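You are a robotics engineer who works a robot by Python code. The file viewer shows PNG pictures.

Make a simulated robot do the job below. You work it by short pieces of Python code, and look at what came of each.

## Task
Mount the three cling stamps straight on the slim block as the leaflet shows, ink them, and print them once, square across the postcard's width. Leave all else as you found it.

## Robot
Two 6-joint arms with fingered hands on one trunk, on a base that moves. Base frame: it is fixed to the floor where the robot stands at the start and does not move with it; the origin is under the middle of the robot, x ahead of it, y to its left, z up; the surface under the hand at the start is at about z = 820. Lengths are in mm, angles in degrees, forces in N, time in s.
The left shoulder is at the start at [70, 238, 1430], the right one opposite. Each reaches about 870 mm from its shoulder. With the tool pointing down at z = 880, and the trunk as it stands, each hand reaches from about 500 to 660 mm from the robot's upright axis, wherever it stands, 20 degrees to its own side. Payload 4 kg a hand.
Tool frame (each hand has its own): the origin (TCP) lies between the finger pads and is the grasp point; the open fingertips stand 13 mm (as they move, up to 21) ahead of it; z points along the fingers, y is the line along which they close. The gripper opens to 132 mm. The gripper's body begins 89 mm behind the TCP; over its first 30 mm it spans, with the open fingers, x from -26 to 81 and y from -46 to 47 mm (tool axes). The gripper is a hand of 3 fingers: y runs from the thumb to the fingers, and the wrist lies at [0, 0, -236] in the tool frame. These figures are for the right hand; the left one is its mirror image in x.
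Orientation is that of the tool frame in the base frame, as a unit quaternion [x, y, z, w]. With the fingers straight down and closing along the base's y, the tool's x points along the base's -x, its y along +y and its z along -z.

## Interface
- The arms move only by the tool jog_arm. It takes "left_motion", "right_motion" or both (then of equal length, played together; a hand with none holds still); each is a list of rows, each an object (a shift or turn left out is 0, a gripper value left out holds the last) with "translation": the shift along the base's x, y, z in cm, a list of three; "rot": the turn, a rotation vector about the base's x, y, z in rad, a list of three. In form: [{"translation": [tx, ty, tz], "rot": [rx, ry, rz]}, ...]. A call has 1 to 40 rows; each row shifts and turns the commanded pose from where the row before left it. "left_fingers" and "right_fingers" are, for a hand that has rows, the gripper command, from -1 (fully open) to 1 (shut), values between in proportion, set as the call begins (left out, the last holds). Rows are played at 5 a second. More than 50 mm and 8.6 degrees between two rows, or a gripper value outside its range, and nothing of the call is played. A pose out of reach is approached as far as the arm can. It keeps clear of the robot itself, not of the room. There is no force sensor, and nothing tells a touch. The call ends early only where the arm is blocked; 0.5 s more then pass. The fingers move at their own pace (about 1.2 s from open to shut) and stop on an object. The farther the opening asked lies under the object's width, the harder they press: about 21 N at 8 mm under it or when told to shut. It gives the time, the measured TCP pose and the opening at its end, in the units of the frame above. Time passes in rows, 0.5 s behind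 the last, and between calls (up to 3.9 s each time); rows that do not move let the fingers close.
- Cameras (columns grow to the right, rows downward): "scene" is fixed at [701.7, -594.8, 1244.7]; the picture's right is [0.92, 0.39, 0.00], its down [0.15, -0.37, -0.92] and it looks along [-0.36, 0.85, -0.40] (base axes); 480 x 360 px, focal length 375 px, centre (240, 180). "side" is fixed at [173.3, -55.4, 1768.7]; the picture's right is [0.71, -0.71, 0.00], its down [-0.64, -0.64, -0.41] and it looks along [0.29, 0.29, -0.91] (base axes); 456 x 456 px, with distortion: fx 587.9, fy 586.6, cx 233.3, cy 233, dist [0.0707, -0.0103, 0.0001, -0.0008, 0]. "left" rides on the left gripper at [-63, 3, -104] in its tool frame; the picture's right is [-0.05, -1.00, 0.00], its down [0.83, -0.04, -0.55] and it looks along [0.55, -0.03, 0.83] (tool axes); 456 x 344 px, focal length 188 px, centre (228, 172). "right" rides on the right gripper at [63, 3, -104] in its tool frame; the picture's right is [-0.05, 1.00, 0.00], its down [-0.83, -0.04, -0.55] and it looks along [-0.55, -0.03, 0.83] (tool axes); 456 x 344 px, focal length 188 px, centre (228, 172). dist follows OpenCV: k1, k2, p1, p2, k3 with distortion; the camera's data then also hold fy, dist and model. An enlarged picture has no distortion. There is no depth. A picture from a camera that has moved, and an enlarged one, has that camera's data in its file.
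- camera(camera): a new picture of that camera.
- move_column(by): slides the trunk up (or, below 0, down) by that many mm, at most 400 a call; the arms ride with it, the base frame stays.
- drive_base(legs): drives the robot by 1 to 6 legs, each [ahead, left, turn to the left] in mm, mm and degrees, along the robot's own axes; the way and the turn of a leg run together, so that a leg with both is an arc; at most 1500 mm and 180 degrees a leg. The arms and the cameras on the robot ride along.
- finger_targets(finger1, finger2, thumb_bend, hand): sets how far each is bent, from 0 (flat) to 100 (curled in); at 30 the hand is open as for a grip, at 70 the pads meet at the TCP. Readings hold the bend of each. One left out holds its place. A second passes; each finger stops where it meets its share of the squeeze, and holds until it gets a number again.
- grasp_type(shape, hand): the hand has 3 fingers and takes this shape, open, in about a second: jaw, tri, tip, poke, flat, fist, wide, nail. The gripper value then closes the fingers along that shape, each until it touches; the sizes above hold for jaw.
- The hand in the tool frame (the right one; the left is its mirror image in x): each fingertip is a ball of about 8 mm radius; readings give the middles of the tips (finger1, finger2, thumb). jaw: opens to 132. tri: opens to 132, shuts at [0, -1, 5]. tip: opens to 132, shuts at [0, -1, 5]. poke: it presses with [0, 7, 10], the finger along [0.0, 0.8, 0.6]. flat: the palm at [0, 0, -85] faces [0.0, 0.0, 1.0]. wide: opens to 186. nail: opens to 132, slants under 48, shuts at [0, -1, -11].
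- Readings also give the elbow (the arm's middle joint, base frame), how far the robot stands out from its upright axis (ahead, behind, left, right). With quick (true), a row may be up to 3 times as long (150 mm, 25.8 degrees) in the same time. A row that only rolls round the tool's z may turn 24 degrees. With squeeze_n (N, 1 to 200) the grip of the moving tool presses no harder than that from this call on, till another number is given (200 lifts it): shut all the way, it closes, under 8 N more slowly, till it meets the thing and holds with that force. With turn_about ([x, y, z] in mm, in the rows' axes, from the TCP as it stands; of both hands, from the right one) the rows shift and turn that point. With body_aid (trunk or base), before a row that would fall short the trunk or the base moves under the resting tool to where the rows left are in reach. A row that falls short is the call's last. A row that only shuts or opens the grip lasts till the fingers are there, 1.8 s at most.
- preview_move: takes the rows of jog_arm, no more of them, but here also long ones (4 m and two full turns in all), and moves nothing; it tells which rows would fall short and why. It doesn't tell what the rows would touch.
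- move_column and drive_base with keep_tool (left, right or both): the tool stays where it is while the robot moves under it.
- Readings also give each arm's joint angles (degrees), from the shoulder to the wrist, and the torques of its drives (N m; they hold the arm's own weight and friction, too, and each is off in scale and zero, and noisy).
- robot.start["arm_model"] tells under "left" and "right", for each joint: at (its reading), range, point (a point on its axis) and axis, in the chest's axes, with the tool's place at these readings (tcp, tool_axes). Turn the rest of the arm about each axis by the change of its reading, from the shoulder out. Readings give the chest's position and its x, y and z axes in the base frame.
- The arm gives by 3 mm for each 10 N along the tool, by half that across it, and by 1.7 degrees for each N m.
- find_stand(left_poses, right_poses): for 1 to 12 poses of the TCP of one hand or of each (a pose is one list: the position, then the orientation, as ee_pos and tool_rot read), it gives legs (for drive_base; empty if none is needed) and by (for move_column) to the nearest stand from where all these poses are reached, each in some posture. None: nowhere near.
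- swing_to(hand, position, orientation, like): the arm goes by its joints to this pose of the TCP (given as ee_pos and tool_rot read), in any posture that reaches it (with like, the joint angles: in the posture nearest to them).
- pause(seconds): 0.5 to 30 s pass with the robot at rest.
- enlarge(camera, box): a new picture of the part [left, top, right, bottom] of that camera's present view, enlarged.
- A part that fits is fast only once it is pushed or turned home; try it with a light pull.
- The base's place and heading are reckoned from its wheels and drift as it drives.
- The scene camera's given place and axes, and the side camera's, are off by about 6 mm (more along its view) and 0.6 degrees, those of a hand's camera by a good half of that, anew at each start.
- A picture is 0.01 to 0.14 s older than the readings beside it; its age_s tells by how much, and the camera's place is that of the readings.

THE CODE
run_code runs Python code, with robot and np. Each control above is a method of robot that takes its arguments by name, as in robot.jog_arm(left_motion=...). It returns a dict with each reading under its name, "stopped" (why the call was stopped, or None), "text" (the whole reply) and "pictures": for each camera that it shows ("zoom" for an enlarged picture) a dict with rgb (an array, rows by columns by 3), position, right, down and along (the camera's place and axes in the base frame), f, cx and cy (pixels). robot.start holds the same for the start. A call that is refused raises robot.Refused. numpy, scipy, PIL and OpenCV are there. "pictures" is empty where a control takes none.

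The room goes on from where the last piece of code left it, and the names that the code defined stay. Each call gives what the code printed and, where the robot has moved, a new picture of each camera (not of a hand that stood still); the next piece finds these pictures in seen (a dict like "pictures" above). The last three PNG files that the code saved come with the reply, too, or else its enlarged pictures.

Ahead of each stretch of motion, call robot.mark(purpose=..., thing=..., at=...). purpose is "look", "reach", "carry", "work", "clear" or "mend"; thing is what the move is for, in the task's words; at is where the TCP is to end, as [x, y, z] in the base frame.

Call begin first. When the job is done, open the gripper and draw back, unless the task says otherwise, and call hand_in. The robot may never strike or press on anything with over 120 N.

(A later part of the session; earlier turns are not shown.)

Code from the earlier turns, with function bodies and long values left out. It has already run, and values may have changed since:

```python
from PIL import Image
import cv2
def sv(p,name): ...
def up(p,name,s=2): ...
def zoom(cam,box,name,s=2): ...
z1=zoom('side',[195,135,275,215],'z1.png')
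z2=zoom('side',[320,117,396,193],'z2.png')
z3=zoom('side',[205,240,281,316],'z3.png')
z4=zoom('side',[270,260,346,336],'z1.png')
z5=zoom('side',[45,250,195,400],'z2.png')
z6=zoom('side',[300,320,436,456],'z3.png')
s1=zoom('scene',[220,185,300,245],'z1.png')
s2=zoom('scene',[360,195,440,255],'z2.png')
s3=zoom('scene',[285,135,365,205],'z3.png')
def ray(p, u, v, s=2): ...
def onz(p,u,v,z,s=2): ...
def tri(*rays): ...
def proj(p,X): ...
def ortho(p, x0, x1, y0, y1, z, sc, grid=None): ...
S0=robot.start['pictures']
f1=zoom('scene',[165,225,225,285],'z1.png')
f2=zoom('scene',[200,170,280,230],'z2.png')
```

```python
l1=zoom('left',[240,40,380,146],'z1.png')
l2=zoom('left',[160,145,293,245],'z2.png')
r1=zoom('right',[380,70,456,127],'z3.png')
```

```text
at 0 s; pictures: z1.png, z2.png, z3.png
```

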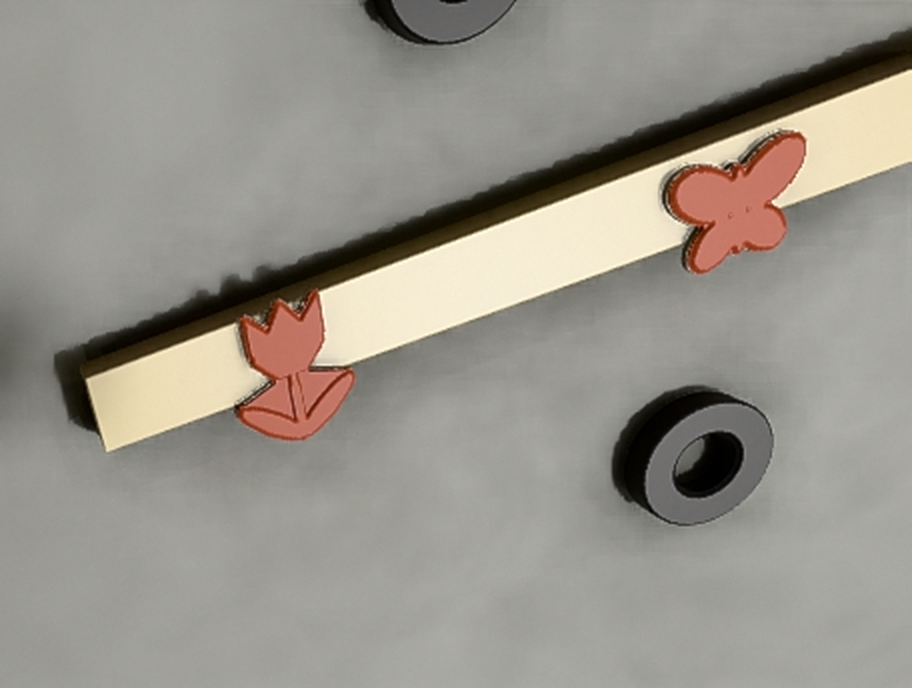

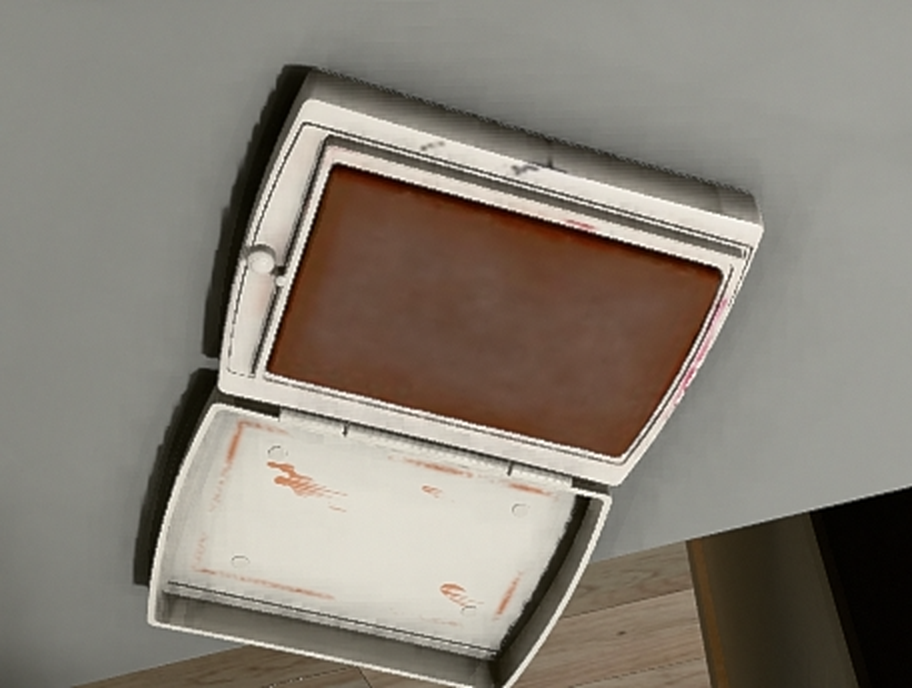

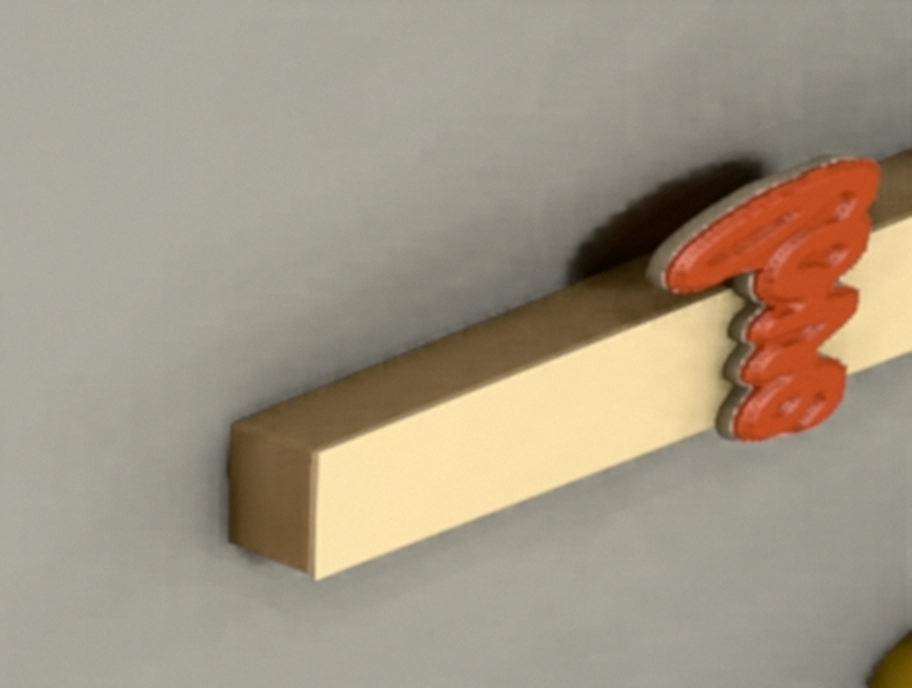

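```python
from scipy.spatial.transform import Rotation as Rot
from scipy.optimize import least_squares
AM=robot.start['arm_model']
def rodr(a,t):
    K=np.array([[0,-a[2],a[1]],[a[2],0,-a[0]],[-a[1],a[0],0]]); return np.eye(3)+np.sin(t)*K+(1-np.cos(t))*K@K
MOD={}
for h in ('left','right'):
    m=AM[h]; ax=[np.array(a,float) for a in m['axis']]; ax=[a/np.linalg.norm(a) if np.linalg.norm(a)>0 else a for a in ax]
    U,_,Vt=np.linalg.svd(np.array(m['tool_axes']).T)
    MOD[h]=dict(at=np.array(m['at']),ax=ax,pt=[np.array(p) for p in m['point']],tcp=np.array(m['tcp']),R=U@Vt,rng=np.array(m['range']))
JI=[0,1,3,4,5,6]
def fk(h,q,full=False):
    m=MOD[h]; R=np.eye(3); t=np.zeros(3); P=[];A=[]
    for i in JI:
        P.append(R@m['pt'][i]+t); A.append(R@m['ax'][i])
        Ri=rodr(m['ax'][i],np.radians(q[i]-m['at'][i])); ti=m['pt'][i]-Ri@m['pt'][i]
        t=R@ti+t; R=R@Ri
    p=R@m['tcp']+t; Rt=R@m['R']
    return (p,Rt,np.array(P),np.array(A)) if full else (p,Rt)
def ik(h,p,R,q0,it=40):
    q=np.array(q0,float); m=MOD[h]
    for k in range(it):
        pc,Rc,P,A=fk(h,q,True)
        e=np.r_[p-pc,200*Rot.from_matrix(R@Rc.T).as_rotvec()]
        if np.linalg.norm(e)<0.05: break
        J=np.vstack([np.cross(A,pc-P).T,200*A.T])
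        dq=np.linalg.solve(J.T@J+25*np.eye(6),J.T@e); s=min(1,0.35/np.abs(dq).max())
        q[JI]+=np.degrees(dq*s)
        q[3]=max(q[3],0)
    marg=min(min(q[i]-m['rng'][i][0],m['rng'][i][1]-q[i]) for i in JI)
    return q,np.linalg.norm(e),marg
def Rz(a): return rodr(np.array([0,0,1.]),np.radians(a))
RD=np.diag([-1.,1,-1])
def down(yaw): return Rz(yaw)@RD     # yaw 0: closes along base y, fingers on +y
def tochest(stand,p,R):
    x,y,hd,zc=stand; Rb=Rz(hd); return Rb.T@(np.array(p,float)-np.array([x,y,zc]))-np.array([5.3,0,0]),Rb.T@R
def ikw(h,stand,p,R,q0=None):
    pc,Rc=tochest(stand,p,R); return ik(h,pc,Rc,MOD[h]['at'] if q0 is None else q0)
for zc in (1490,1430,1380,1330,1280,1230,1180):
    print('zc',zc)
    for y in (500,400,300,238,150,100,50,0):
        s=''
        for x in range(200,760,20):
            q,e,mg=ikw('left',(0,0,0,zc),[x,y,835],down(0))
            s+=('#' if mg>4 else '+') if (e<1 and mg>0) else '.'
        print('%4d'%y,s)
print('    ',''.join(str(x//100) if x%100==0 else ' ' for x in range(200,760,20)))
```

```text
zc 1490
 500 ##############..............
 400 #################...........
 300 ##################..........
 238 ##################..........
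 150 ##################..........
 100 .....++++########...........
  50 ...........++++#............
   0 ..............+.............
zc 1430
 500 #################...........
 400 ###################.........
 300 ####################........
 238 #####################.......
 150 ..++++##############........
 100 ..........+++#######........
  50 ..............+++##.........
   0 .................+..........
zc 1380
 500 .##################.........
 400 #####################.......
 300 ######################......
 238 ######################......
 150 ......+++#############......
 100 ............+++######.......
  50 ................+++##.......
   0 ...................+........
zc 1330
 500 .....###############........
 400 ..####################......
 300 #######################.....
 238 #######################.....
 150 .........++############.....
 100 ..............+++######.....
  50 ..................++##......
   0 ....................+.......
zc 1280
 500 ........#############.......
 400 .....##################.....
 300 .+######+++++++#########....
 238 .+++++......++++########....
 150 ...........++###########....
 100 ...............+++######....
  50 ...................++##.....
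   0 .....................+......
zc 1230
 500 .........#############......
 400 .......######++++#######....
 300 ...+++............++#####...
 238 ..................++#####...
 150 .................++######...
 100 ................+++#####....
  50 ....................++##....
   0 ......................+.....
zc 1180
 500 ..........#############.....
 400 ........###+.......++####...
 300 .....................+####..
 238 .....................+####..
 150 .....................+###...
 100 ....................+####...
  50 ....................+++#....
   0 ............................
     2    3    4    5    6    7
at 0 s; pictures: none, as the robot has not moved
```

```python
a1=zoom('side',[150,356,290,456],'z1.png')
a2=zoom('scene',[0,180,200,360],'z2.png')
a3=zoom('left',[130,170,400,344],'z3.png')
```

```text
at 0 s; pictures: z1.png, z2.png, z3.png
```

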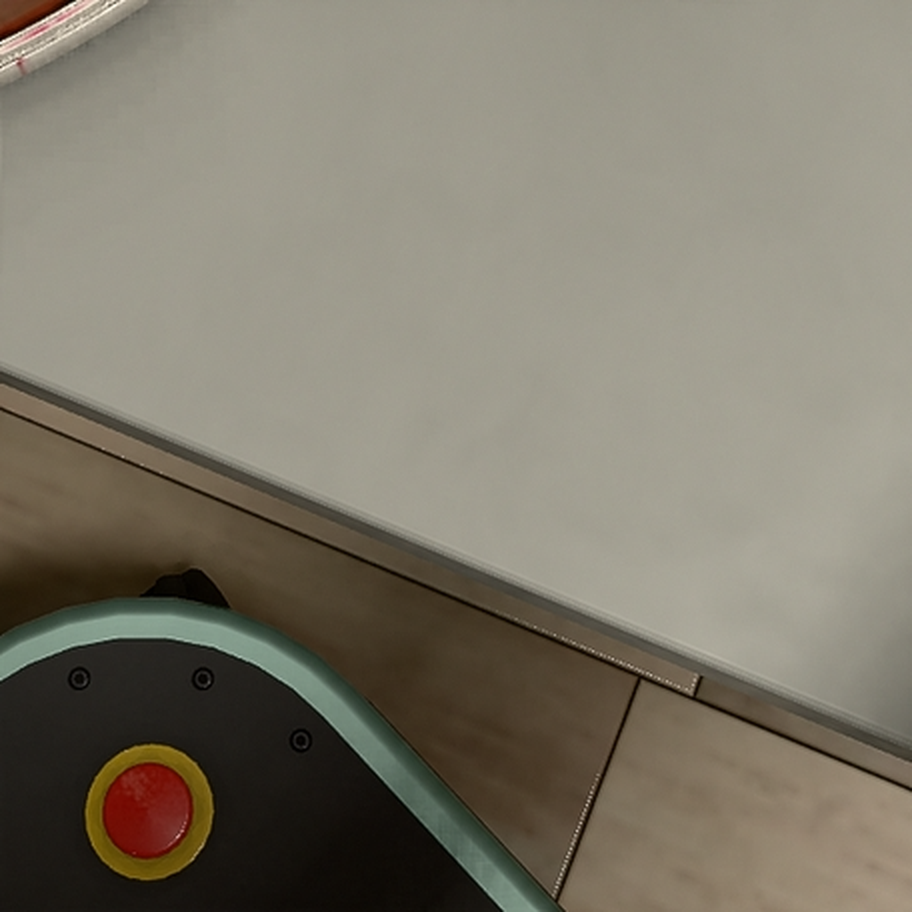

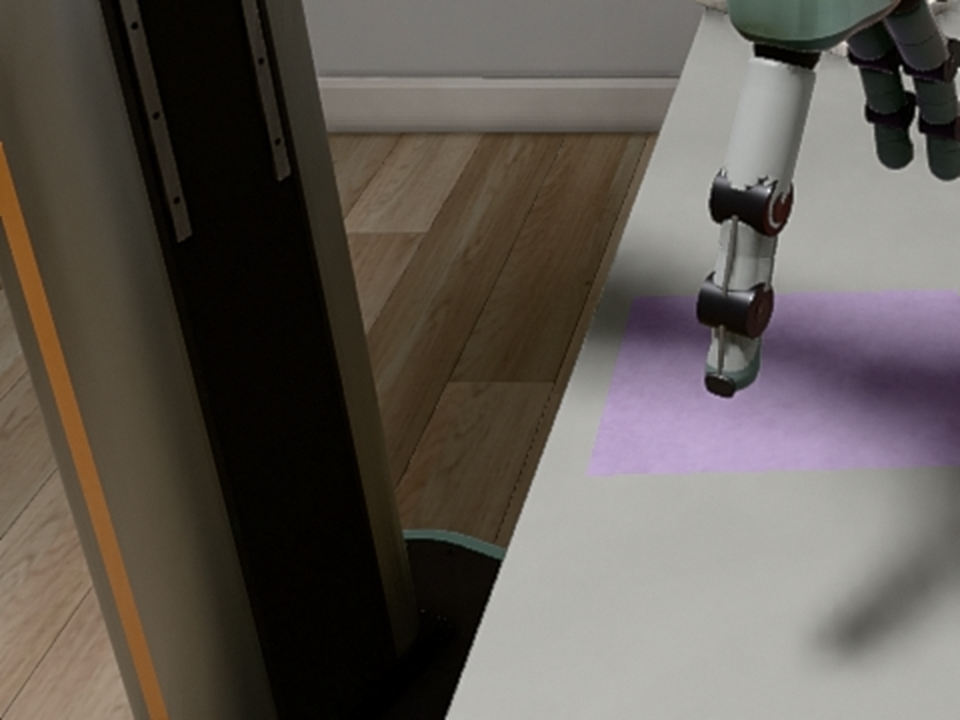

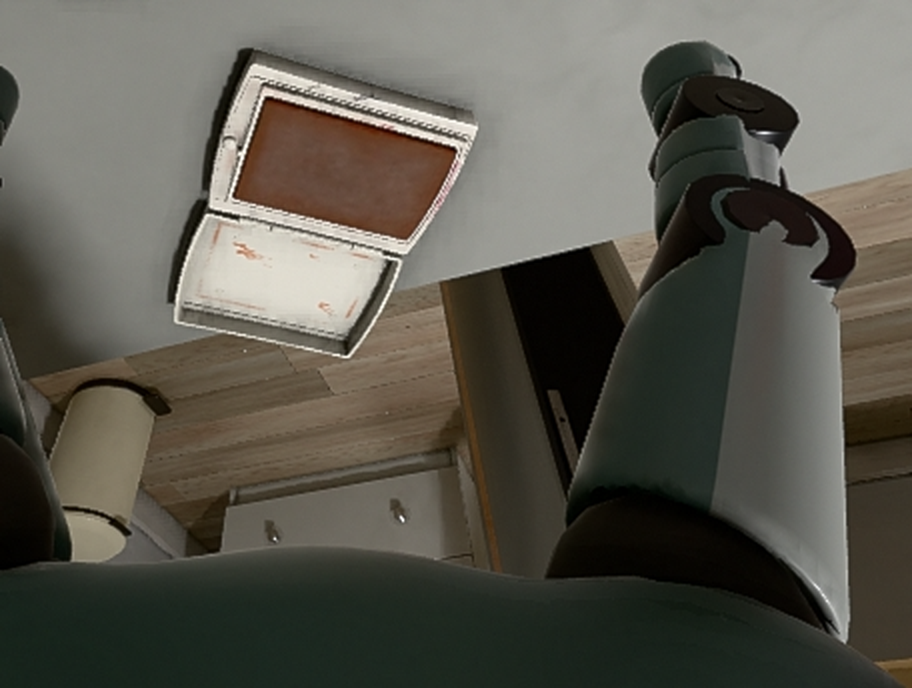

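```python
c1=zoom('scene',[140,235,250,310],'z1.png')
c2=zoom('right',[240,50,380,156],'z2.png')
c3=zoom('left',[60,100,380,200],'z3.png')
print('table corner',onz(S0['right'],46,70,820,1),onz(S0['right'],248,295,820,1))
```

```text
table corner [ 434.83 -381.47  820.  ] [ 979.14 -153.49  820.  ]
at 0 s; pictures: z1.png, z2.png, z3.png
```

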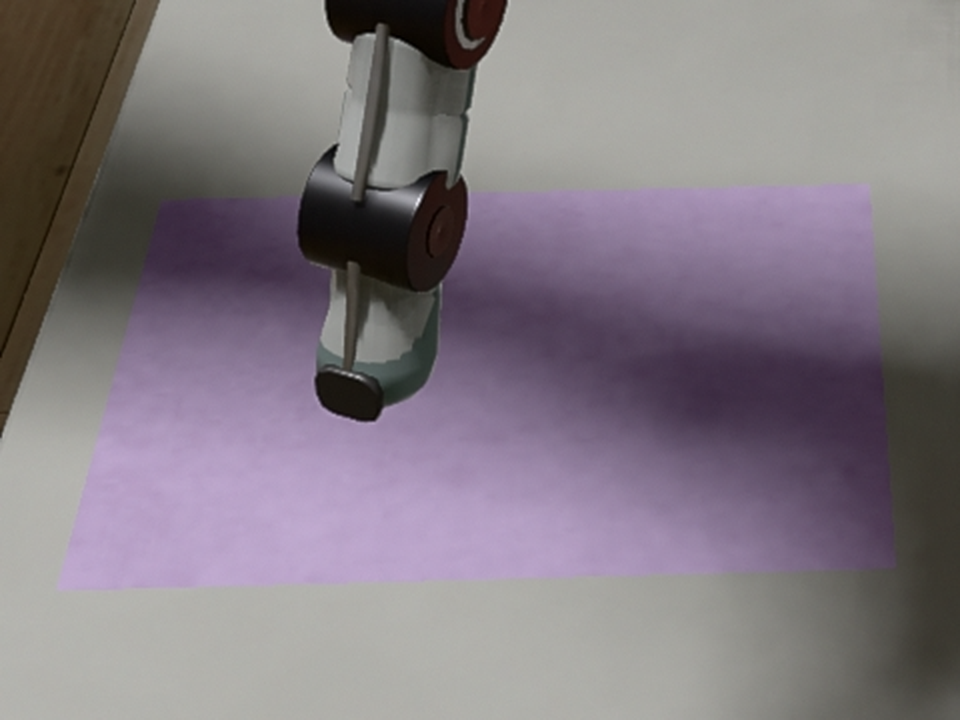

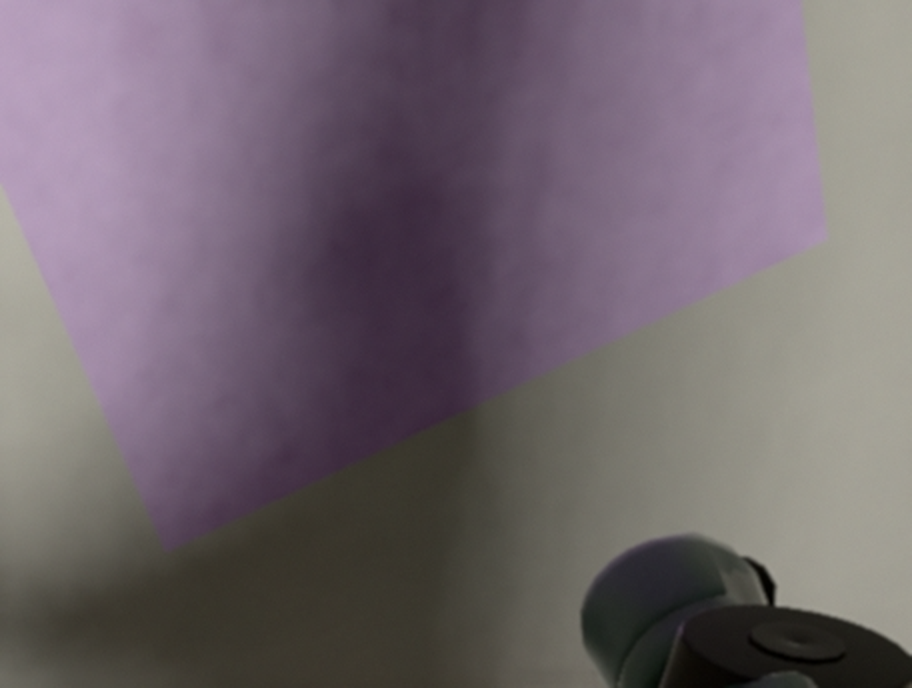

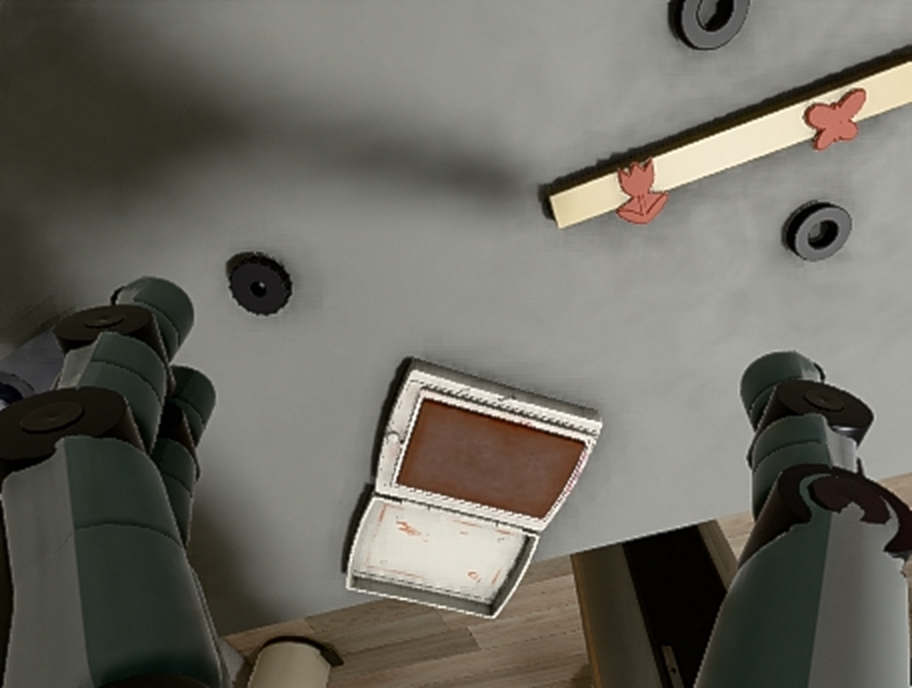

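```python
OBS=[]   # (cam, stand, picture pose, name, normalized xy, sigma rad)
def camR(p):
    M=np.array([p['right'],p['down'],p['along']],float).T; U,_,Vt=np.linalg.svd(M); return U@Vt
def nxy(p,u,v,s=2):
    o,d=ray(p,u,v,s); M=np.array([p['right'],p['down'],p['along']],float).T
    c=np.linalg.solve(M,d); return c[:2]/c[2]
def ob(cam,p,name,u,v,stand=0,s=2,px=2.0):
    OBS.append(dict(cam=cam,st=stand,o=np.array(p['position'],float),R=camR(p),n=name,xy=nxy(p,u,v,s),sg=px/s/p['f'],pid=id(p)))
KNOWN={}  # name -> (stand, xyz, sigma)
def tool(r,h): return np.array(r[h+'_ee_pos'],float),Rot.from_quat(r[h+'_tool_rot']).as_matrix()
def tips(r,h):
    p,R=tool(r,h); return p+np.array(r[h+'_fingertips'])@R.T
for nm,(u,v) in dict(rFR=(72,213),rFL=(36,297)).items(): ob('side',z3,nm,u,v)
for nm,(u,v) in dict(rNR=(748,519),rNL=(718,608),rNLb=(708,630)).items(): ob('side',z4,nm,u,v)
for nm,(u,v) in dict(rNR=(545,637),rNL=(464,638),rNLb=(463,692),rNRb=(544,691),rFR=(476,82),rFL=(412,82)).items(): ob('scene',s1,nm,u,v)
for nm,(u,v) in dict(rFR=(86,377),rFL=(106,452),rFRb=(80,364)).items(): ob('left',l1,nm,u,v)
for nm,(u,v) in dict(rNL=(319,452),rNR=(315,580),rNLb=(232,426),rNRb=(230,542)).items(): ob('right',r1,nm,u,v,px=4)
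for nm,(u,v) in dict(cFL=(280,151),cFR=(791,326),cNL=(93,799)).items(): ob('side',z6,nm,u,v)
for nm,(u,v) in dict(cFL=(869,185),cFR=(896,568),cNL=(161,200),cNR=(58,590)).items(): ob('scene',c1,nm,u,v)
for nm,(u,v) in dict(cFL=(828,239),cFR=(168,553)).items(): ob('right',c2,nm,u,v,px=3)
for nm,(u,v) in dict(pNL=(419,253),pFL=(619,152),pFR=(767,429),pNR=(564,538)).items(): ob('side',z5,nm,u,v,px=3)
for nm,(u,v) in dict(pNL=(265,372),pFL=(334,163),pFR=(724,268),pNR=(622,460)).items(): ob('left',l2,nm,u,v,px=3)
for nm,(u,v) in dict(w1=(643,163),w2=(630,851)).items(): ob('side',z3,nm,u,v)
ob('left',l1,'w2',708,461,px=3); ob('scene',s1,'w1',692,257,px=3); ob('left',c3,'w1',713,8,px=3)
ob('side',z1,'leaf',660,868,px=4); ob('scene',s3,'leaf',289,684,px=4)
T=tips(robot.start,'right'); print(T)
KNOWN['rf1']=(0,T[0],0.7);KNOWN['rf2']=(0,T[1],0.7);KNOWN['rth']=(0,T[2],0.7)
ob('scene',f2,'rf1',285,572,px=5); ob('scene',f2,'rf2',440,606,px=5); ob('scene',f1,'rth',340,560,px=10)
ob('right',c2,'rf1',668,618,px=10)
T=tips(robot.start,'left'); print(T)
KNOWN['lf1']=(0,T[0],0.7);KNOWN['lth']=(0,T[2],0.7)
ob('left',c3,'lf1',158,312,px=4); ob('left',c3,'lth',776,387,px=4); ob('side',z3,'lth',205,185,px=10)
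ONT=['rNLb','rNRb','rFRb','cFL','cFR','cNL','cNR']; SAME=[['rNR','rNL','rFR','rFL'],['pNL','pFL','pFR','pNR'],['w1','w2']]
CAMS=['scene','side','left','right']
def st_apply(sv_,X):
    return Rz(sv_[2])@X+np.array([sv_[0],sv_[1],0])
def BA(verbose=True):
    global CAL,PTS,STD,ZT
    names=sorted({o['n'] for o in OBS}); sts=sorted({o['st'] for o in OBS}-{0})
    X0=[]
    for n in names:
        if n in KNOWN: X0.append(KNOWN[n][1]); continue
        if 'PTS' in globals() and n in PTS: X0.append(PTS[n]); continue
        rs=[(o['o'],o['R']@np.r_[o['xy'],1]/np.linalg.norm(np.r_[o['xy'],1])) for o in OBS if o['n']==n]
        X0.append(tri(*rs)[0] if len(rs)>1 else rs[0][0]+rs[0][1]*(825-rs[0][0][2])/rs[0][1][2])
    x0=np.r_[np.zeros(24),820,np.zeros(3*len(sts)),np.ravel(X0)]
    def unp(x):
        cal={c:x[6*i:6*i+6] for i,c in enumerate(CAMS)}; std={0:np.zeros(3)}
        for i,s in enumerate(sts): std[s]=x[25+3*i:28+3*i]
        P=dict(zip(names,x[25+3*len(sts):].reshape(-1,3))); return cal,x[24],std,P
    def res(x,det=False):
        cal,zt,std,P=unp(x); r=[];D=[]
        dR={c:Rot.from_rotvec(np.radians(cal[c][3:])).as_matrix() for c in CAMS}
        for o in OBS:
            c=cal[o['cam']]; pos=o['o']+o['R']@c[:3]; R=o['R']@dR[o['cam']]
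            if o['cam'] in ('left','right'): pos=st_apply(std[o['st']],pos); R=Rz(std[o['st']][2])@R
            d=R.T@(P[o['n']]-pos); sg=np.hypot(o['sg'],(0.3/d[2] if o['cam'] in ('left','right') else 0))
            e=(d[:2]/d[2]-o['xy']); r+=list(e/sg); D.append((o['cam'],o['n'],e*d[2],np.linalg.norm(e/sg)))
        for c in CAMS:
            k=1 if c in('scene','side') else 0.55
            r+=list(cal[c][:3]/(np.array([4,4,7])*k))+list(cal[c][3:]/(0.45*k))
        for s in sts: r+=list(std[s]/np.array([15,15,1.5]))
        for n,(s,X,sg) in KNOWN.items():
            if n in P: r+=list((P[n]-st_apply(std.get(s,np.zeros(3)),X))/sg)
        for n in ONT:
            if n in P: r.append((P[n][2]-zt)/0.2)
        for g in SAME:
            g=[n for n in g if n in P]
            for n in g[1:]: r.append((P[n][2]-P[g[0]][2])/0.15)
        r.append((zt-820)/4)
        for n in names: r.append((P[n][2]-830)/500)
        return D if det else np.array(r)
    s=least_squares(res,x0,loss='soft_l1',f_scale=2,x_scale='jac')
    CAL,ZT,STD,PTS=unp(s.x)
    if verbose:
        print('cost',s.cost,'zt',ZT,'stands',STD)
        for c in CAMS: print(c,CAL[c])
        for d in res(s.x,True):
            if d[3]>2: print('  big',d)
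BA()
for n in PTS: print(n,PTS[n])
```

```text
[[ 473.95 -107.32  949.1 ]
 [ 497.25 -107.18  948.8 ]
 [ 485.65 -255.6   950.2 ]]
[[410.09 339.59 951.23]
 [386.09 339.89 951.48]
 [398.09 191.09 952.95]]
cost 11.593945936599084 zt 822.0497407726335 stands {0: array([0., 0., 0.])}
scene [ 4.1  -6.88  0.85 -0.38  0.19  0.  ]
side [-0.37 -0.93 -7.93 -0.16  0.19  0.09]
left [ 0.55  1.27 -5.57 -0.01 -0.05  0.22]
right [ 0.6  -2.95 -4.92  0.15  0.14  0.02]
cFL [464.68 -17.77 822.02]
cFR [ 518.39 -132.09  822.01]
cNL [320.61 -84.88 822.05]
cNR [ 374.62 -199.26  822.05]
leaf [534.59 251.3  821.92]
lf1 [410.06 339.45 951.16]
lth [398.05 191.03 952.79]
pFL [315.98 288.87 837.51]
pFR [291.67 202.   837.49]
pNL [257.15 305.65 837.51]
pNR [232.52 218.05 837.52]
rFL [401.83 230.79 833.19]
rFR [414.61 236.32 833.18]
rFRb [414.61 236.07 822.05]
rNL [487.73  28.8  833.18]
rNLb [487.94  28.76 822.13]
rNR [500.43  34.29 833.19]
rNRb [500.35  34.44 822.05]
rf1 [ 474.13 -107.22  949.04]
rf2 [ 497.2  -107.22  948.77]
rth [ 485.83 -255.6   950.07]
w1 [479.64 184.73 828.66]
w2 [403.84 114.31 828.65]
at 0 s; pictures: none, as the robot has not moved
```

```python
def cor(cam,p,stand=0,to=0):
    # corrected camera, expressed in the reported frame of stand `to`
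    c=CAL[cam]; R=camR(p); pos=np.array(p['position'],float)+R@c[:3]; R=R@Rot.from_rotvec(np.radians(c[3:])).as_matrix()
    if cam in('left','right'):
        s=STD.get(stand,np.zeros(3)); pos=st_apply(s,pos); R=Rz(s[2])@R
    s=STD.get(to,np.zeros(3)); pos=Rz(-s[2])@(pos-np.array([s[0],s[1],0])); R=Rz(-s[2])@R
    q=dict(p); q.update(position=pos,right=R[:,0],down=R[:,1],along=R[:,2]); return q
def uv_(X): a=np.radians(22.9); return np.array([X[0]*np.cos(a)+X[1]*np.sin(a),-X[0]*np.sin(a)+X[1]*np.cos(a),X[2]])
lt=tri(ray(cor('scene',S0['scene']),765,195),ray(cor('side',S0['side']),303,53,1)); print('leaflet top',lt,uv_(lt[0]),uv_(PTS['leaf']))
def orthoR(p,c,ang,w,h,sc,grid=None):
    # centre c, picture up = direction ang
    eu=np.array([np.cos(np.radians(ang)),np.sin(np.radians(ang)),0]); er=np.array([eu[1],-eu[0],0])
    a=(np.arange(int(w*sc))+0.5)/sc-w/2; b=h/2-(np.arange(int(h*sc))+0.5)/sc
    B,A=np.meshgrid(b,a,indexing='ij'); P=np.array(c)+A[...,None]*er+B[...,None]*eu
    uv=proj(p,P).astype(np.float32); im=cv2.remap(p['rgb'],uv[...,0],uv[...,1],cv2.INTER_CUBIC)
    if grid:
        ov=im.copy()
        for g in np.arange(-np.floor(w/2/grid),np.floor(w/2/grid)+1)*grid:
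            x=int(round((g+w/2)*sc-0.5)); cv2.line(ov,(x,0),(x,im.shape[0]),(0,255,255) if g else (255,255,0),1)
        for g in np.arange(-np.floor(h/2/grid),np.floor(h/2/grid)+1)*grid:
            y=int(round((h/2-g)*sc-0.5)); cv2.line(ov,(0,y),(im.shape[1],y),(0,255,255) if g else (255,255,0),1)
        im=cv2.addWeighted(im,0.7,ov,0.3,0)
    return im
def stretch(im,lo=1,hi=99.7):
    a,b=np.percentile(im,[lo,hi]); return np.clip((im.astype(float)-a)/(b-a)*255,0,255).astype(np.uint8)
ims=[stretch(orthoR(cor(c,p),[749,189,837],37.4,150,70,6,10)) for c,p in (('side',z2),('scene',s2))]
Image.fromarray(np.vstack(ims)).save('z1.png')
rc=(PTS['rFL']+PTS['rFR']+PTS['rNL']+PTS['rNR'])/4; d=PTS['rFL']+PTS['rFR']-PTS['rNL']-PTS['rNR']; ra=np.degrees(np.arctan2(d[1],d[0]))-90; print(rc,ra,np.linalg.norm(d)/2)
ev=np.array([-np.sin(np.radians(ra)),np.cos(np.radians(ra)),0]); eu=np.array([ev[1],-ev[0],0])
rows=[]
for k,(ps,pl) in enumerate([((z3,'side'),(l1,'left')),((z3,'side'),(l1,'left')),((z4,'side'),(r1,'right'))]):
    c=rc+ev*76*(1-k)+np.array([0,0,3])
    rows.append(np.vstack([orthoR(cor(cn,p),c,ra,40,44,10,5) for p,cn in (ps,pl)]))
Image.fromarray(np.hstack(rows)).save('z2.png')
```

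```text
leaflet top (array([ 674.38,  295.54, 1085.93]), [0.6521507418138262, 0.6521507418137846]) [ 736.23    9.83 1085.93] [590.25  23.47 821.92]
[451.15 132.55 833.19] 23.025672437457956 219.49923567537152
at 0 s; pictures: z1.png, z2.png
```

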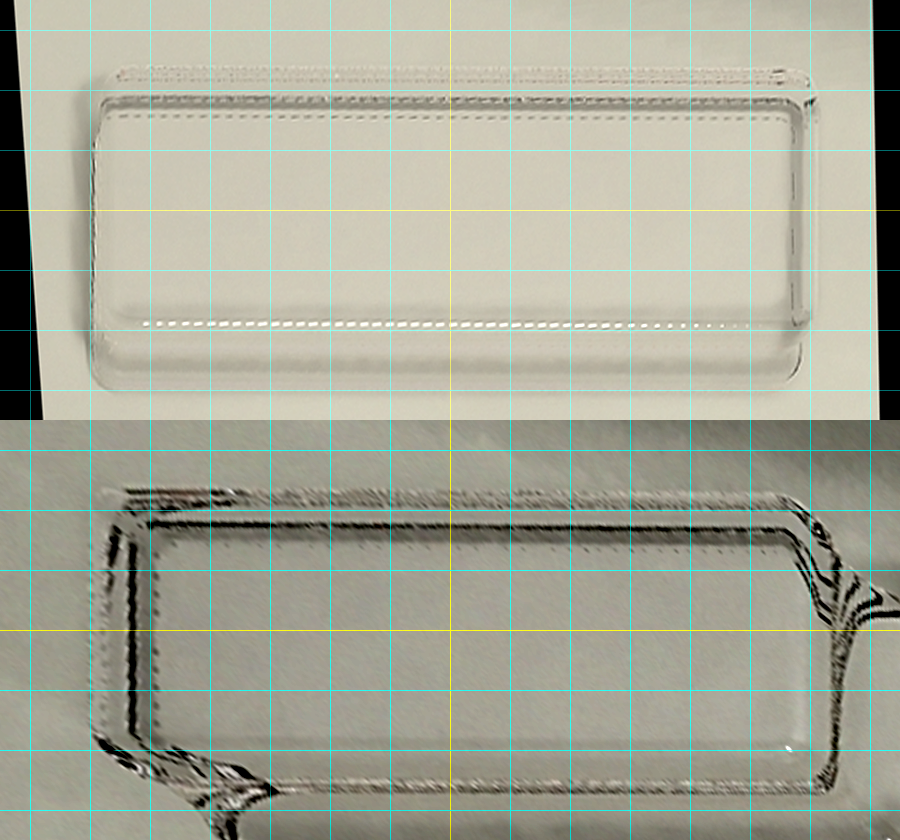

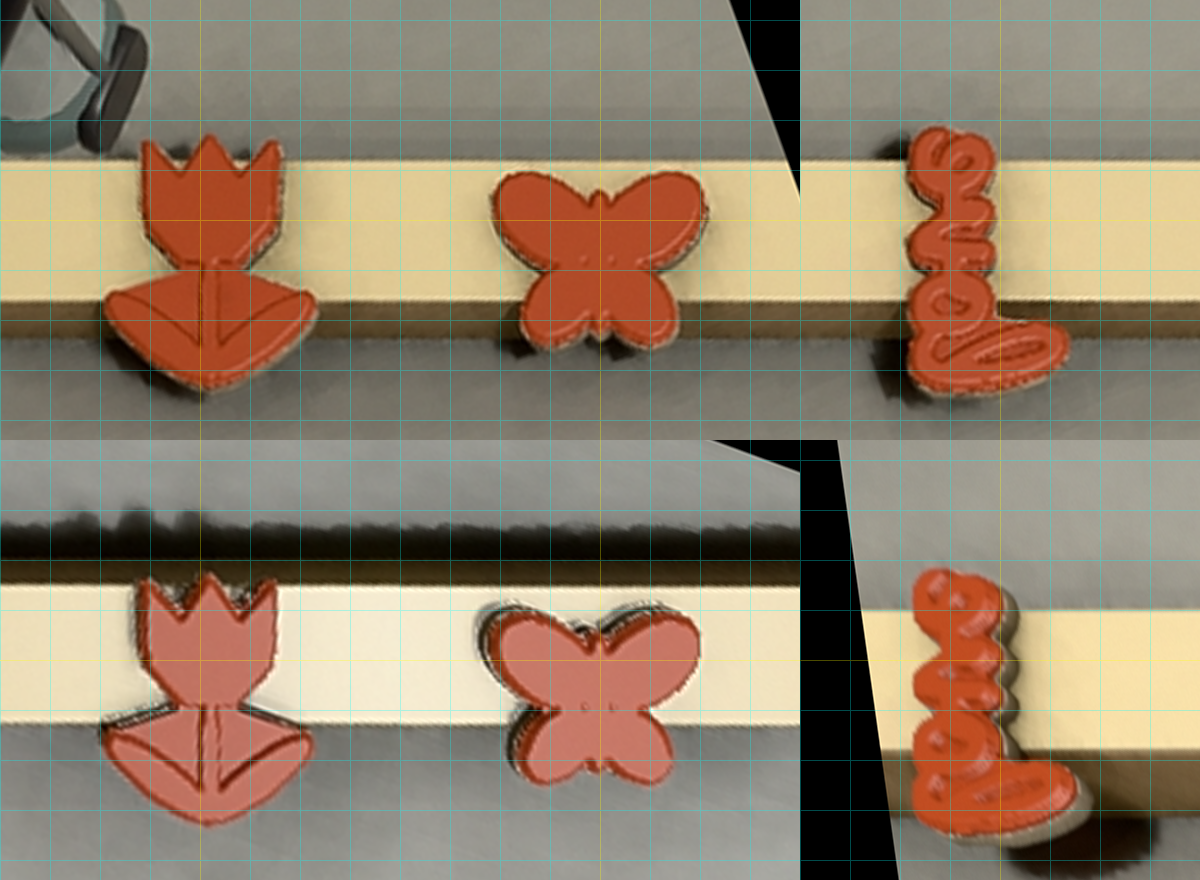

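```python
BC=np.array([749,188.5,837.]); BA_=37.1
bu=np.array([np.cos(np.radians(BA_)),np.sin(np.radians(BA_)),0]); br=np.array([bu[1],-bu[0],0])
stp={'tul':rc+ev*75-eu*4,'but':rc-eu*4,'lov':rc-ev*75-eu*4}
poses=[]
for z in (0,45):
    dz=np.array([0,0,z])
    poses+=[(stp['tul']+dz,-157),(stp['but']+dz,-157),(stp['lov']+dz,-157),(BC-36*br+dz,-143),(BC+36*br+dz,-143),(BC+dz,-53)]
def evalstand(st,verbose=False):
    worst=1e9
    for p,yaw in poses:
        q0=np.array([20,5,0,70,0,-95,92.8+yaw-st[2]])
        q,e,mg=ikw('left',st,p,down(yaw),q0)
        m=min(mg,(q[3]-20)/2) if e<1 else -50
        if verbose: print(p,yaw,q,round(e,2),round(m,1))
        worst=min(worst,m)
        if worst<0 and not verbose: break
    return worst
def basemax(st):
    x,y,hd,_=st; pts=[np.array([sx*175,sy*175,0]) for sx in(1,-1) for sy in (1,-1)]
    return max(uv_(Rz(hd)@p+np.array([x,y,0]))[0] for p in pts)+60
out=[]
for hd in (-20,-10,0,10,23):
  for x in range(60,260,25):
    for y in range(-300,-40,40):
      if basemax((x,y,hd,0))>380: continue
      for zc in (1300,1340,1380):
        st=(x,y,hd,zc); w=evalstand(st)
        if w>2: out.append((round(w,1),st,round(basemax(st))))
out.sort(key=lambda t:-t[0])
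for o in out[:40]: print(o)
```

```text
(np.float64(12.0), (135, -140, -10, 1380), 372)
(np.float64(9.8), (85, -60, -20, 1380), 362)
(np.float64(6.1), (210, -220, 10, 1380), 377)
(np.float64(5.8), (160, -180, 0, 1380), 367)
(np.float64(5.7), (110, -60, -10, 1380), 380)
(np.float64(5.1), (110, -100, -10, 1380), 364)
(np.float64(4.0), (110, -60, -10, 1340), 380)
(np.float64(4.0), (185, -180, 10, 1340), 370)
(np.float64(3.7), (135, -140, 0, 1340), 359)
(np.float64(3.3), (210, -220, 10, 1340), 377)
(np.float64(3.1), (160, -180, 0, 1340), 367)
(np.float64(3.0), (85, -60, -10, 1340), 357)
(np.float64(2.8), (110, -140, -10, 1380), 349)
(np.float64(2.8), (110, -100, -10, 1340), 364)
(np.float64(2.6), (60, -60, -20, 1340), 339)
(np.float64(2.6), (185, -220, 10, 1340), 354)
(np.float64(2.3), (135, -180, 0, 1340), 344)
(np.float64(2.2), (85, -100, -10, 1340), 341)
at 0 s; pictures: none, as the robot has not moved
```

```python
for st in [(85,-60,-20,1380),(90,-60,-20,1380),(90,-60,-20,1365)]:
    print(st,basemax(st),evalstand(st,True))
sc_=cor('scene',s2); sd_=cor('side',z2)
# lines along the wall: planes from both cameras
def plane(p,a,b):
    o,d1=ray(p,*a);_,d2=ray(p,*b); n=np.cross(d1,d2); n/=np.linalg.norm(n); return n,n@o
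def meet(P1,P2,v):
    a=np.radians(22.9); return np.linalg.solve(np.array([P1[0],P2[0],[-np.sin(a),np.cos(a),0]]),[P1[1],P2[1],v])
print(uv_(meet(plane(sc_,(472,0),(960,545)),plane(sd_,(165,0),(912,243)),-110)))
print(uv_(meet(plane(sc_,(522,0),(960,485)),plane(sd_,(245,0),(912,215)),-110)))
print(uv_(BC))
```

```text
[418.13 200.01 833.19] -157 [-40.21  40.77   0.   120.68  31.16 -75.02 -26.82] 0.0 23.3
[447.47 130.98 833.19] -157 [-27.03  19.63   0.   118.35  17.45 -90.02 -37.82] 0.0 25.0
[476.8   61.96 833.19] -157 [-16.71   2.88   0.   112.79   2.8  -96.17 -45.87] 0.01 18.8
[727.28 217.21 837.  ] -143 [ 23.1   28.12   0.    57.48  25.84 -84.07 -47.76] 0.0 18.7
[770.72 159.79 837.  ] -143 [ 37.31  20.47   0.    39.56  16.44 -79.25 -48.93] 0.0 9.8
[749.  188.5 837. ] -53 [ 29.64  24.13   0.    50.02  20.99 -82.61  41.64] 0.0 15.0
[418.13 200.01 878.19] -157 [-44.71  55.53   0.   128.67  37.95 -72.75 -14.36] 0.02 15.3
[447.47 130.98 878.19] -157 [-27.33  24.71   0.   126.2   21.98 -96.19 -32.62] 0.01 17.8
[476.8   61.96 878.19] -157 [ -16.      3.5     0.    120.38    3.5  -104.45  -45.17] 0.0 10.6
[727.28 217.21 882.  ] -143 [ 21.66  30.92   0.    66.71  28.53 -91.48 -44.73] 0.0 23.4
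[770.72 159.79 882.  ] -143 [ 34.42  22.26   0.    52.11  18.21 -88.81 -46.46] 0.0 16.1
[749.  188.5 882. ] -53 [ 27.83  26.37   0.    60.32  23.13 -90.88  44.29] 0.0 20.2
(85, -60, -20, 1380) 362.27448182027587 9.77872757379917
[418.13 200.01 833.19] -157 [-41.15  40.8    0.   121.22  30.76 -74.6  -26.43] 0.0 22.8
[447.47 130.98 833.19] -157 [-27.9   19.42   0.   118.97  17.13 -89.78 -37.73] 0.0 25.0
[476.8   61.96 833.19] -157 [-17.56   2.49   0.   113.48   2.41 -96.02 -46.  ] 0.01 19.0
[727.28 217.21 837.  ] -143 [ 21.76  28.4    0.    59.34  26.34 -84.51 -47.1 ] 0.0 19.7
[770.72 159.79 837.  ] -143 [ 35.49  20.64   0.    42.53  16.92 -80.39 -48.28] 0.0 11.3
[749.  188.5 837. ] -53 [ 28.17  24.35   0.    52.24  21.47 -83.31  42.27] 0.0 16.1
[418.13 200.01 878.19] -157 [-45.79  55.88   0.   129.25  37.44 -72.17 -13.62] 0.02 14.8
[447.47 130.98 878.19] -157 [-28.25  24.55   0.   126.85  21.64 -95.95 -32.49] 0.02 17.1
[476.8   61.96 878.19] -157 [ -16.87    3.03    0.    121.1     3.02 -104.31  -45.38] 0.0 10.7
[727.28 217.21 882.  ] -143 [ 20.43  31.27   0.    68.35  29.12 -91.78 -44.04] 0.0 23.2
[770.72 159.79 882.  ] -143 [ 33.01  22.47   0.    54.33  18.69 -89.58 -45.88] 0.0 17.2
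[749.  188.5 882. ] -53 [ 26.55  26.64   0.    62.18  23.65 -91.39  44.92] 0.0 21.1
(90, -60, -20, 1380) 366.8804088481044 10.694531207685046
[418.13 200.01 833.19] -157 [-42.49  44.9    0.   123.98  32.77 -74.54 -22.84] 0.0 20.0
[447.47 130.98 833.19] -157 [-28.13  20.96   0.   121.68  18.44 -91.91 -36.16] 0.0 22.3
[476.8   61.96 833.19] -157 [-17.47   2.65   0.   116.12   2.59 -98.74 -45.81] 0.03 16.3
[727.28 217.21 837.  ] -143 [ 21.13  29.35   0.    62.63  27.24 -87.05 -46.04] 0.0 21.3
[770.72 159.79 837.  ] -143 [ 34.33  21.26   0.    47.04  17.53 -83.71 -47.4 ] 0.0 13.5
[749.  188.5 837. ] -53 [ 27.41  25.11   0.    55.92  22.19 -86.15  43.21] 0.0 18.0
[418.13 200.01 878.19] -157 [-48.23  63.98   0.   131.75  40.04 -68.86  -7.09] 0.0 12.2
[447.47 130.98 878.19] -157 [-28.14  26.64   0.   129.31  23.57 -97.83 -30.33] 0.02 14.7
[476.8   61.96 878.19] -157 [ -16.35    3.23    0.    123.44    3.27 -107.15  -45.13] 0.0 7.8
[727.28 217.21 882.  ] -143 [ 20.31  32.24   0.    70.86  30.09 -94.01 -43.09] 0.0 21.0
[770.72 159.79 882.  ] -143 [ 32.71  23.06   0.    57.36  19.26 -92.27 -45.21] 0.0 18.7
[749.  188.5 882. ] -53 [ 26.39  27.4    0.    64.88  24.4  -93.84  45.71] 0.0 21.2
(90, -60, -20, 1365) 366.8804088481044 7.847043185610161
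[ 846.79 -110.    813.52]
[ 837.45 -110.    832.87]
[ 763.32 -117.81  837.  ]
at 0 s; pictures: none, as the robot has not moved
```

```python
LAST=robot.start
def show(r,hands=('left',)):
    print('t',r['time_s'],'stopped',r['stopped'],'base',r['robot x, y, heading'],'chest',r['chest position'])
    for h in hands:
        p,R=tool(r,h); yaw=np.degrees(np.arctan2(-R[0,1],R[1,1]))
        print(h,p,'z-axis',np.round(R[:,2],4).tolist(),'yaw %.2f'%yaw,'w',r[h+'_width'],r[h+'_shape'],r[h+'_bend'],'tips',r[h+'_fingertips'])
        print('   q',r[h+'_joint angles'],'tq',r[h+'_joint torques'])
def leg_to(x,y,hd,r=None):
    r=r or LAST; x0,y0,h0=r['robot x, y, heading']; th=hd-h0
    d=Rz(-h0-th/2)@np.array([x-x0,y-y0,0]); k=np.sinc(np.radians(th)/2/np.pi)
    return [float(d[0]/k),float(d[1]/k),float(th)]
leg=leg_to(90,-60,-20); print(leg)
robot.mark(purpose='reach',thing='butterfly stamp',at=[447,131,880])
LAST=robot.drive_base(legs=[leg]); show(LAST,('left','right'))
if LAST['stopped'] is None:
    LAST=robot.move_column(by=-50); show(LAST,('left','right'))
```

```text
[101.80153669179482, -43.40452451500506, -19.9]
t 2.1 stopped None base [90.0, -58.8, -20.5] chest [96.7, -62.9, 1428.9]
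left [557.2  47.9 957.3] z-axis [-0.0039, 0.0007, -1.0] yaw -20.39 w 131.9 jaw [30.0, 30.0, 30.0] tips [[-12.0, 73.7, 5.2], [12.0, 74.0, 5.0], [0.0, -74.8, 3.8]]
   q [-1.6, 6.9, 0.0, 112.5, 7.3, -110.7, 92.8] tq [8.07, 1.3, -0.34, 8.49, 0.0, -0.04, -0.01]
right [ 486.5 -400.2  952.6] z-axis [-0.002, 0.0004, -1.0] yaw -20.28 w 132.0 jaw [30.0, 30.0, 30.0] tips [[11.6, 74.2, 4.8], [-11.7, 74.3, 5.1], [0.2, -74.1, 3.7]]
   q [13.7, -9.7, 0.0, 92.9, -9.8, -106.6, -90.6] tq [9.81, -2.26, -0.77, 5.69, -0.09, -0.28, -0.09]
t 3.3 stopped None base [90.1, -58.8, -20.5] chest [94.7, -61.9, 1378.1]
left [558.2  48.6 907.2] z-axis [-0.0039, 0.0007, -1.0] yaw -20.39 w 131.9 jaw [30.0, 30.0, 30.0] tips [[-12.0, 73.7, 5.2], [12.0, 74.0, 5.0], [0.0, -74.8, 3.8]]
   q [-1.6, 6.9, 0.0, 112.6, 7.3, -110.8, 92.8] tq [8.13, 1.43, -0.4, 7.87, -0.07, 0.17, -0.1]
right [ 486.2 -399.9  905.4] z-axis [-0.002, 0.0004, -1.0] yaw -20.28 w 132.0 jaw [30.0, 30.0, 30.0] tips [[11.6, 74.2, 4.8], [-11.7, 74.3, 5.1], [0.2, -74.1, 3.7]]
   q [13.7, -9.7, 0.0, 93.1, -9.8, -106.8, -90.6] tq [10.14, -1.96, -0.72, 5.28, 0.03, -0.08, 0.01]
at 3 s; pictures: scene, right, left, side
```

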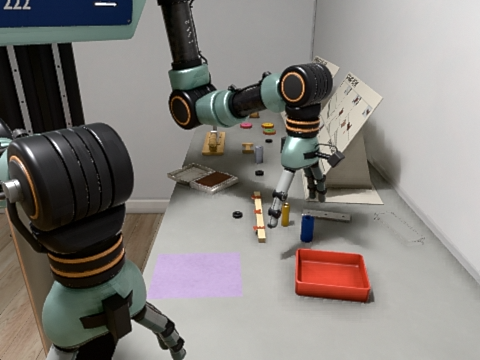

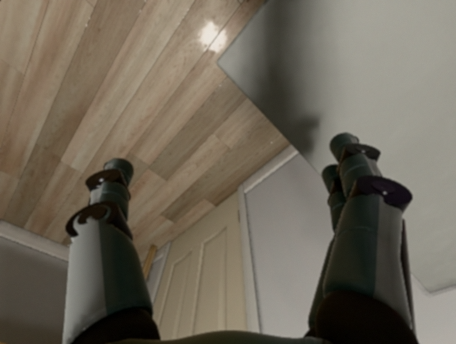

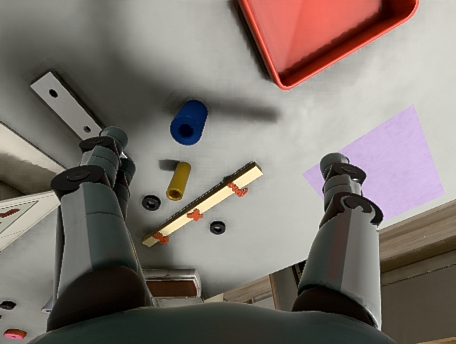

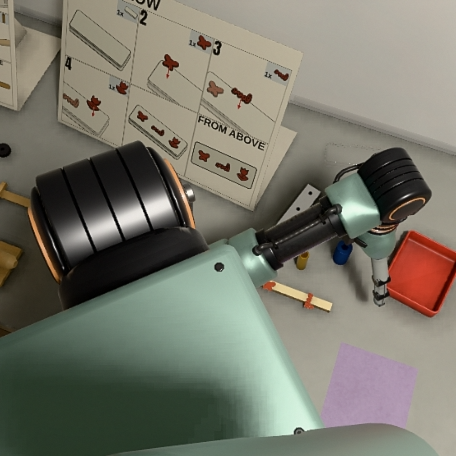

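```python
lf=zoom('side',[183,128,263,208],'z1.png')
l3=zoom('left',[135,145,275,251],'z2.png')
l4=zoom('left',[290,90,456,235],'z3.png')
```

```text
at 3 s; pictures: z1.png, z2.png, z3.png
```

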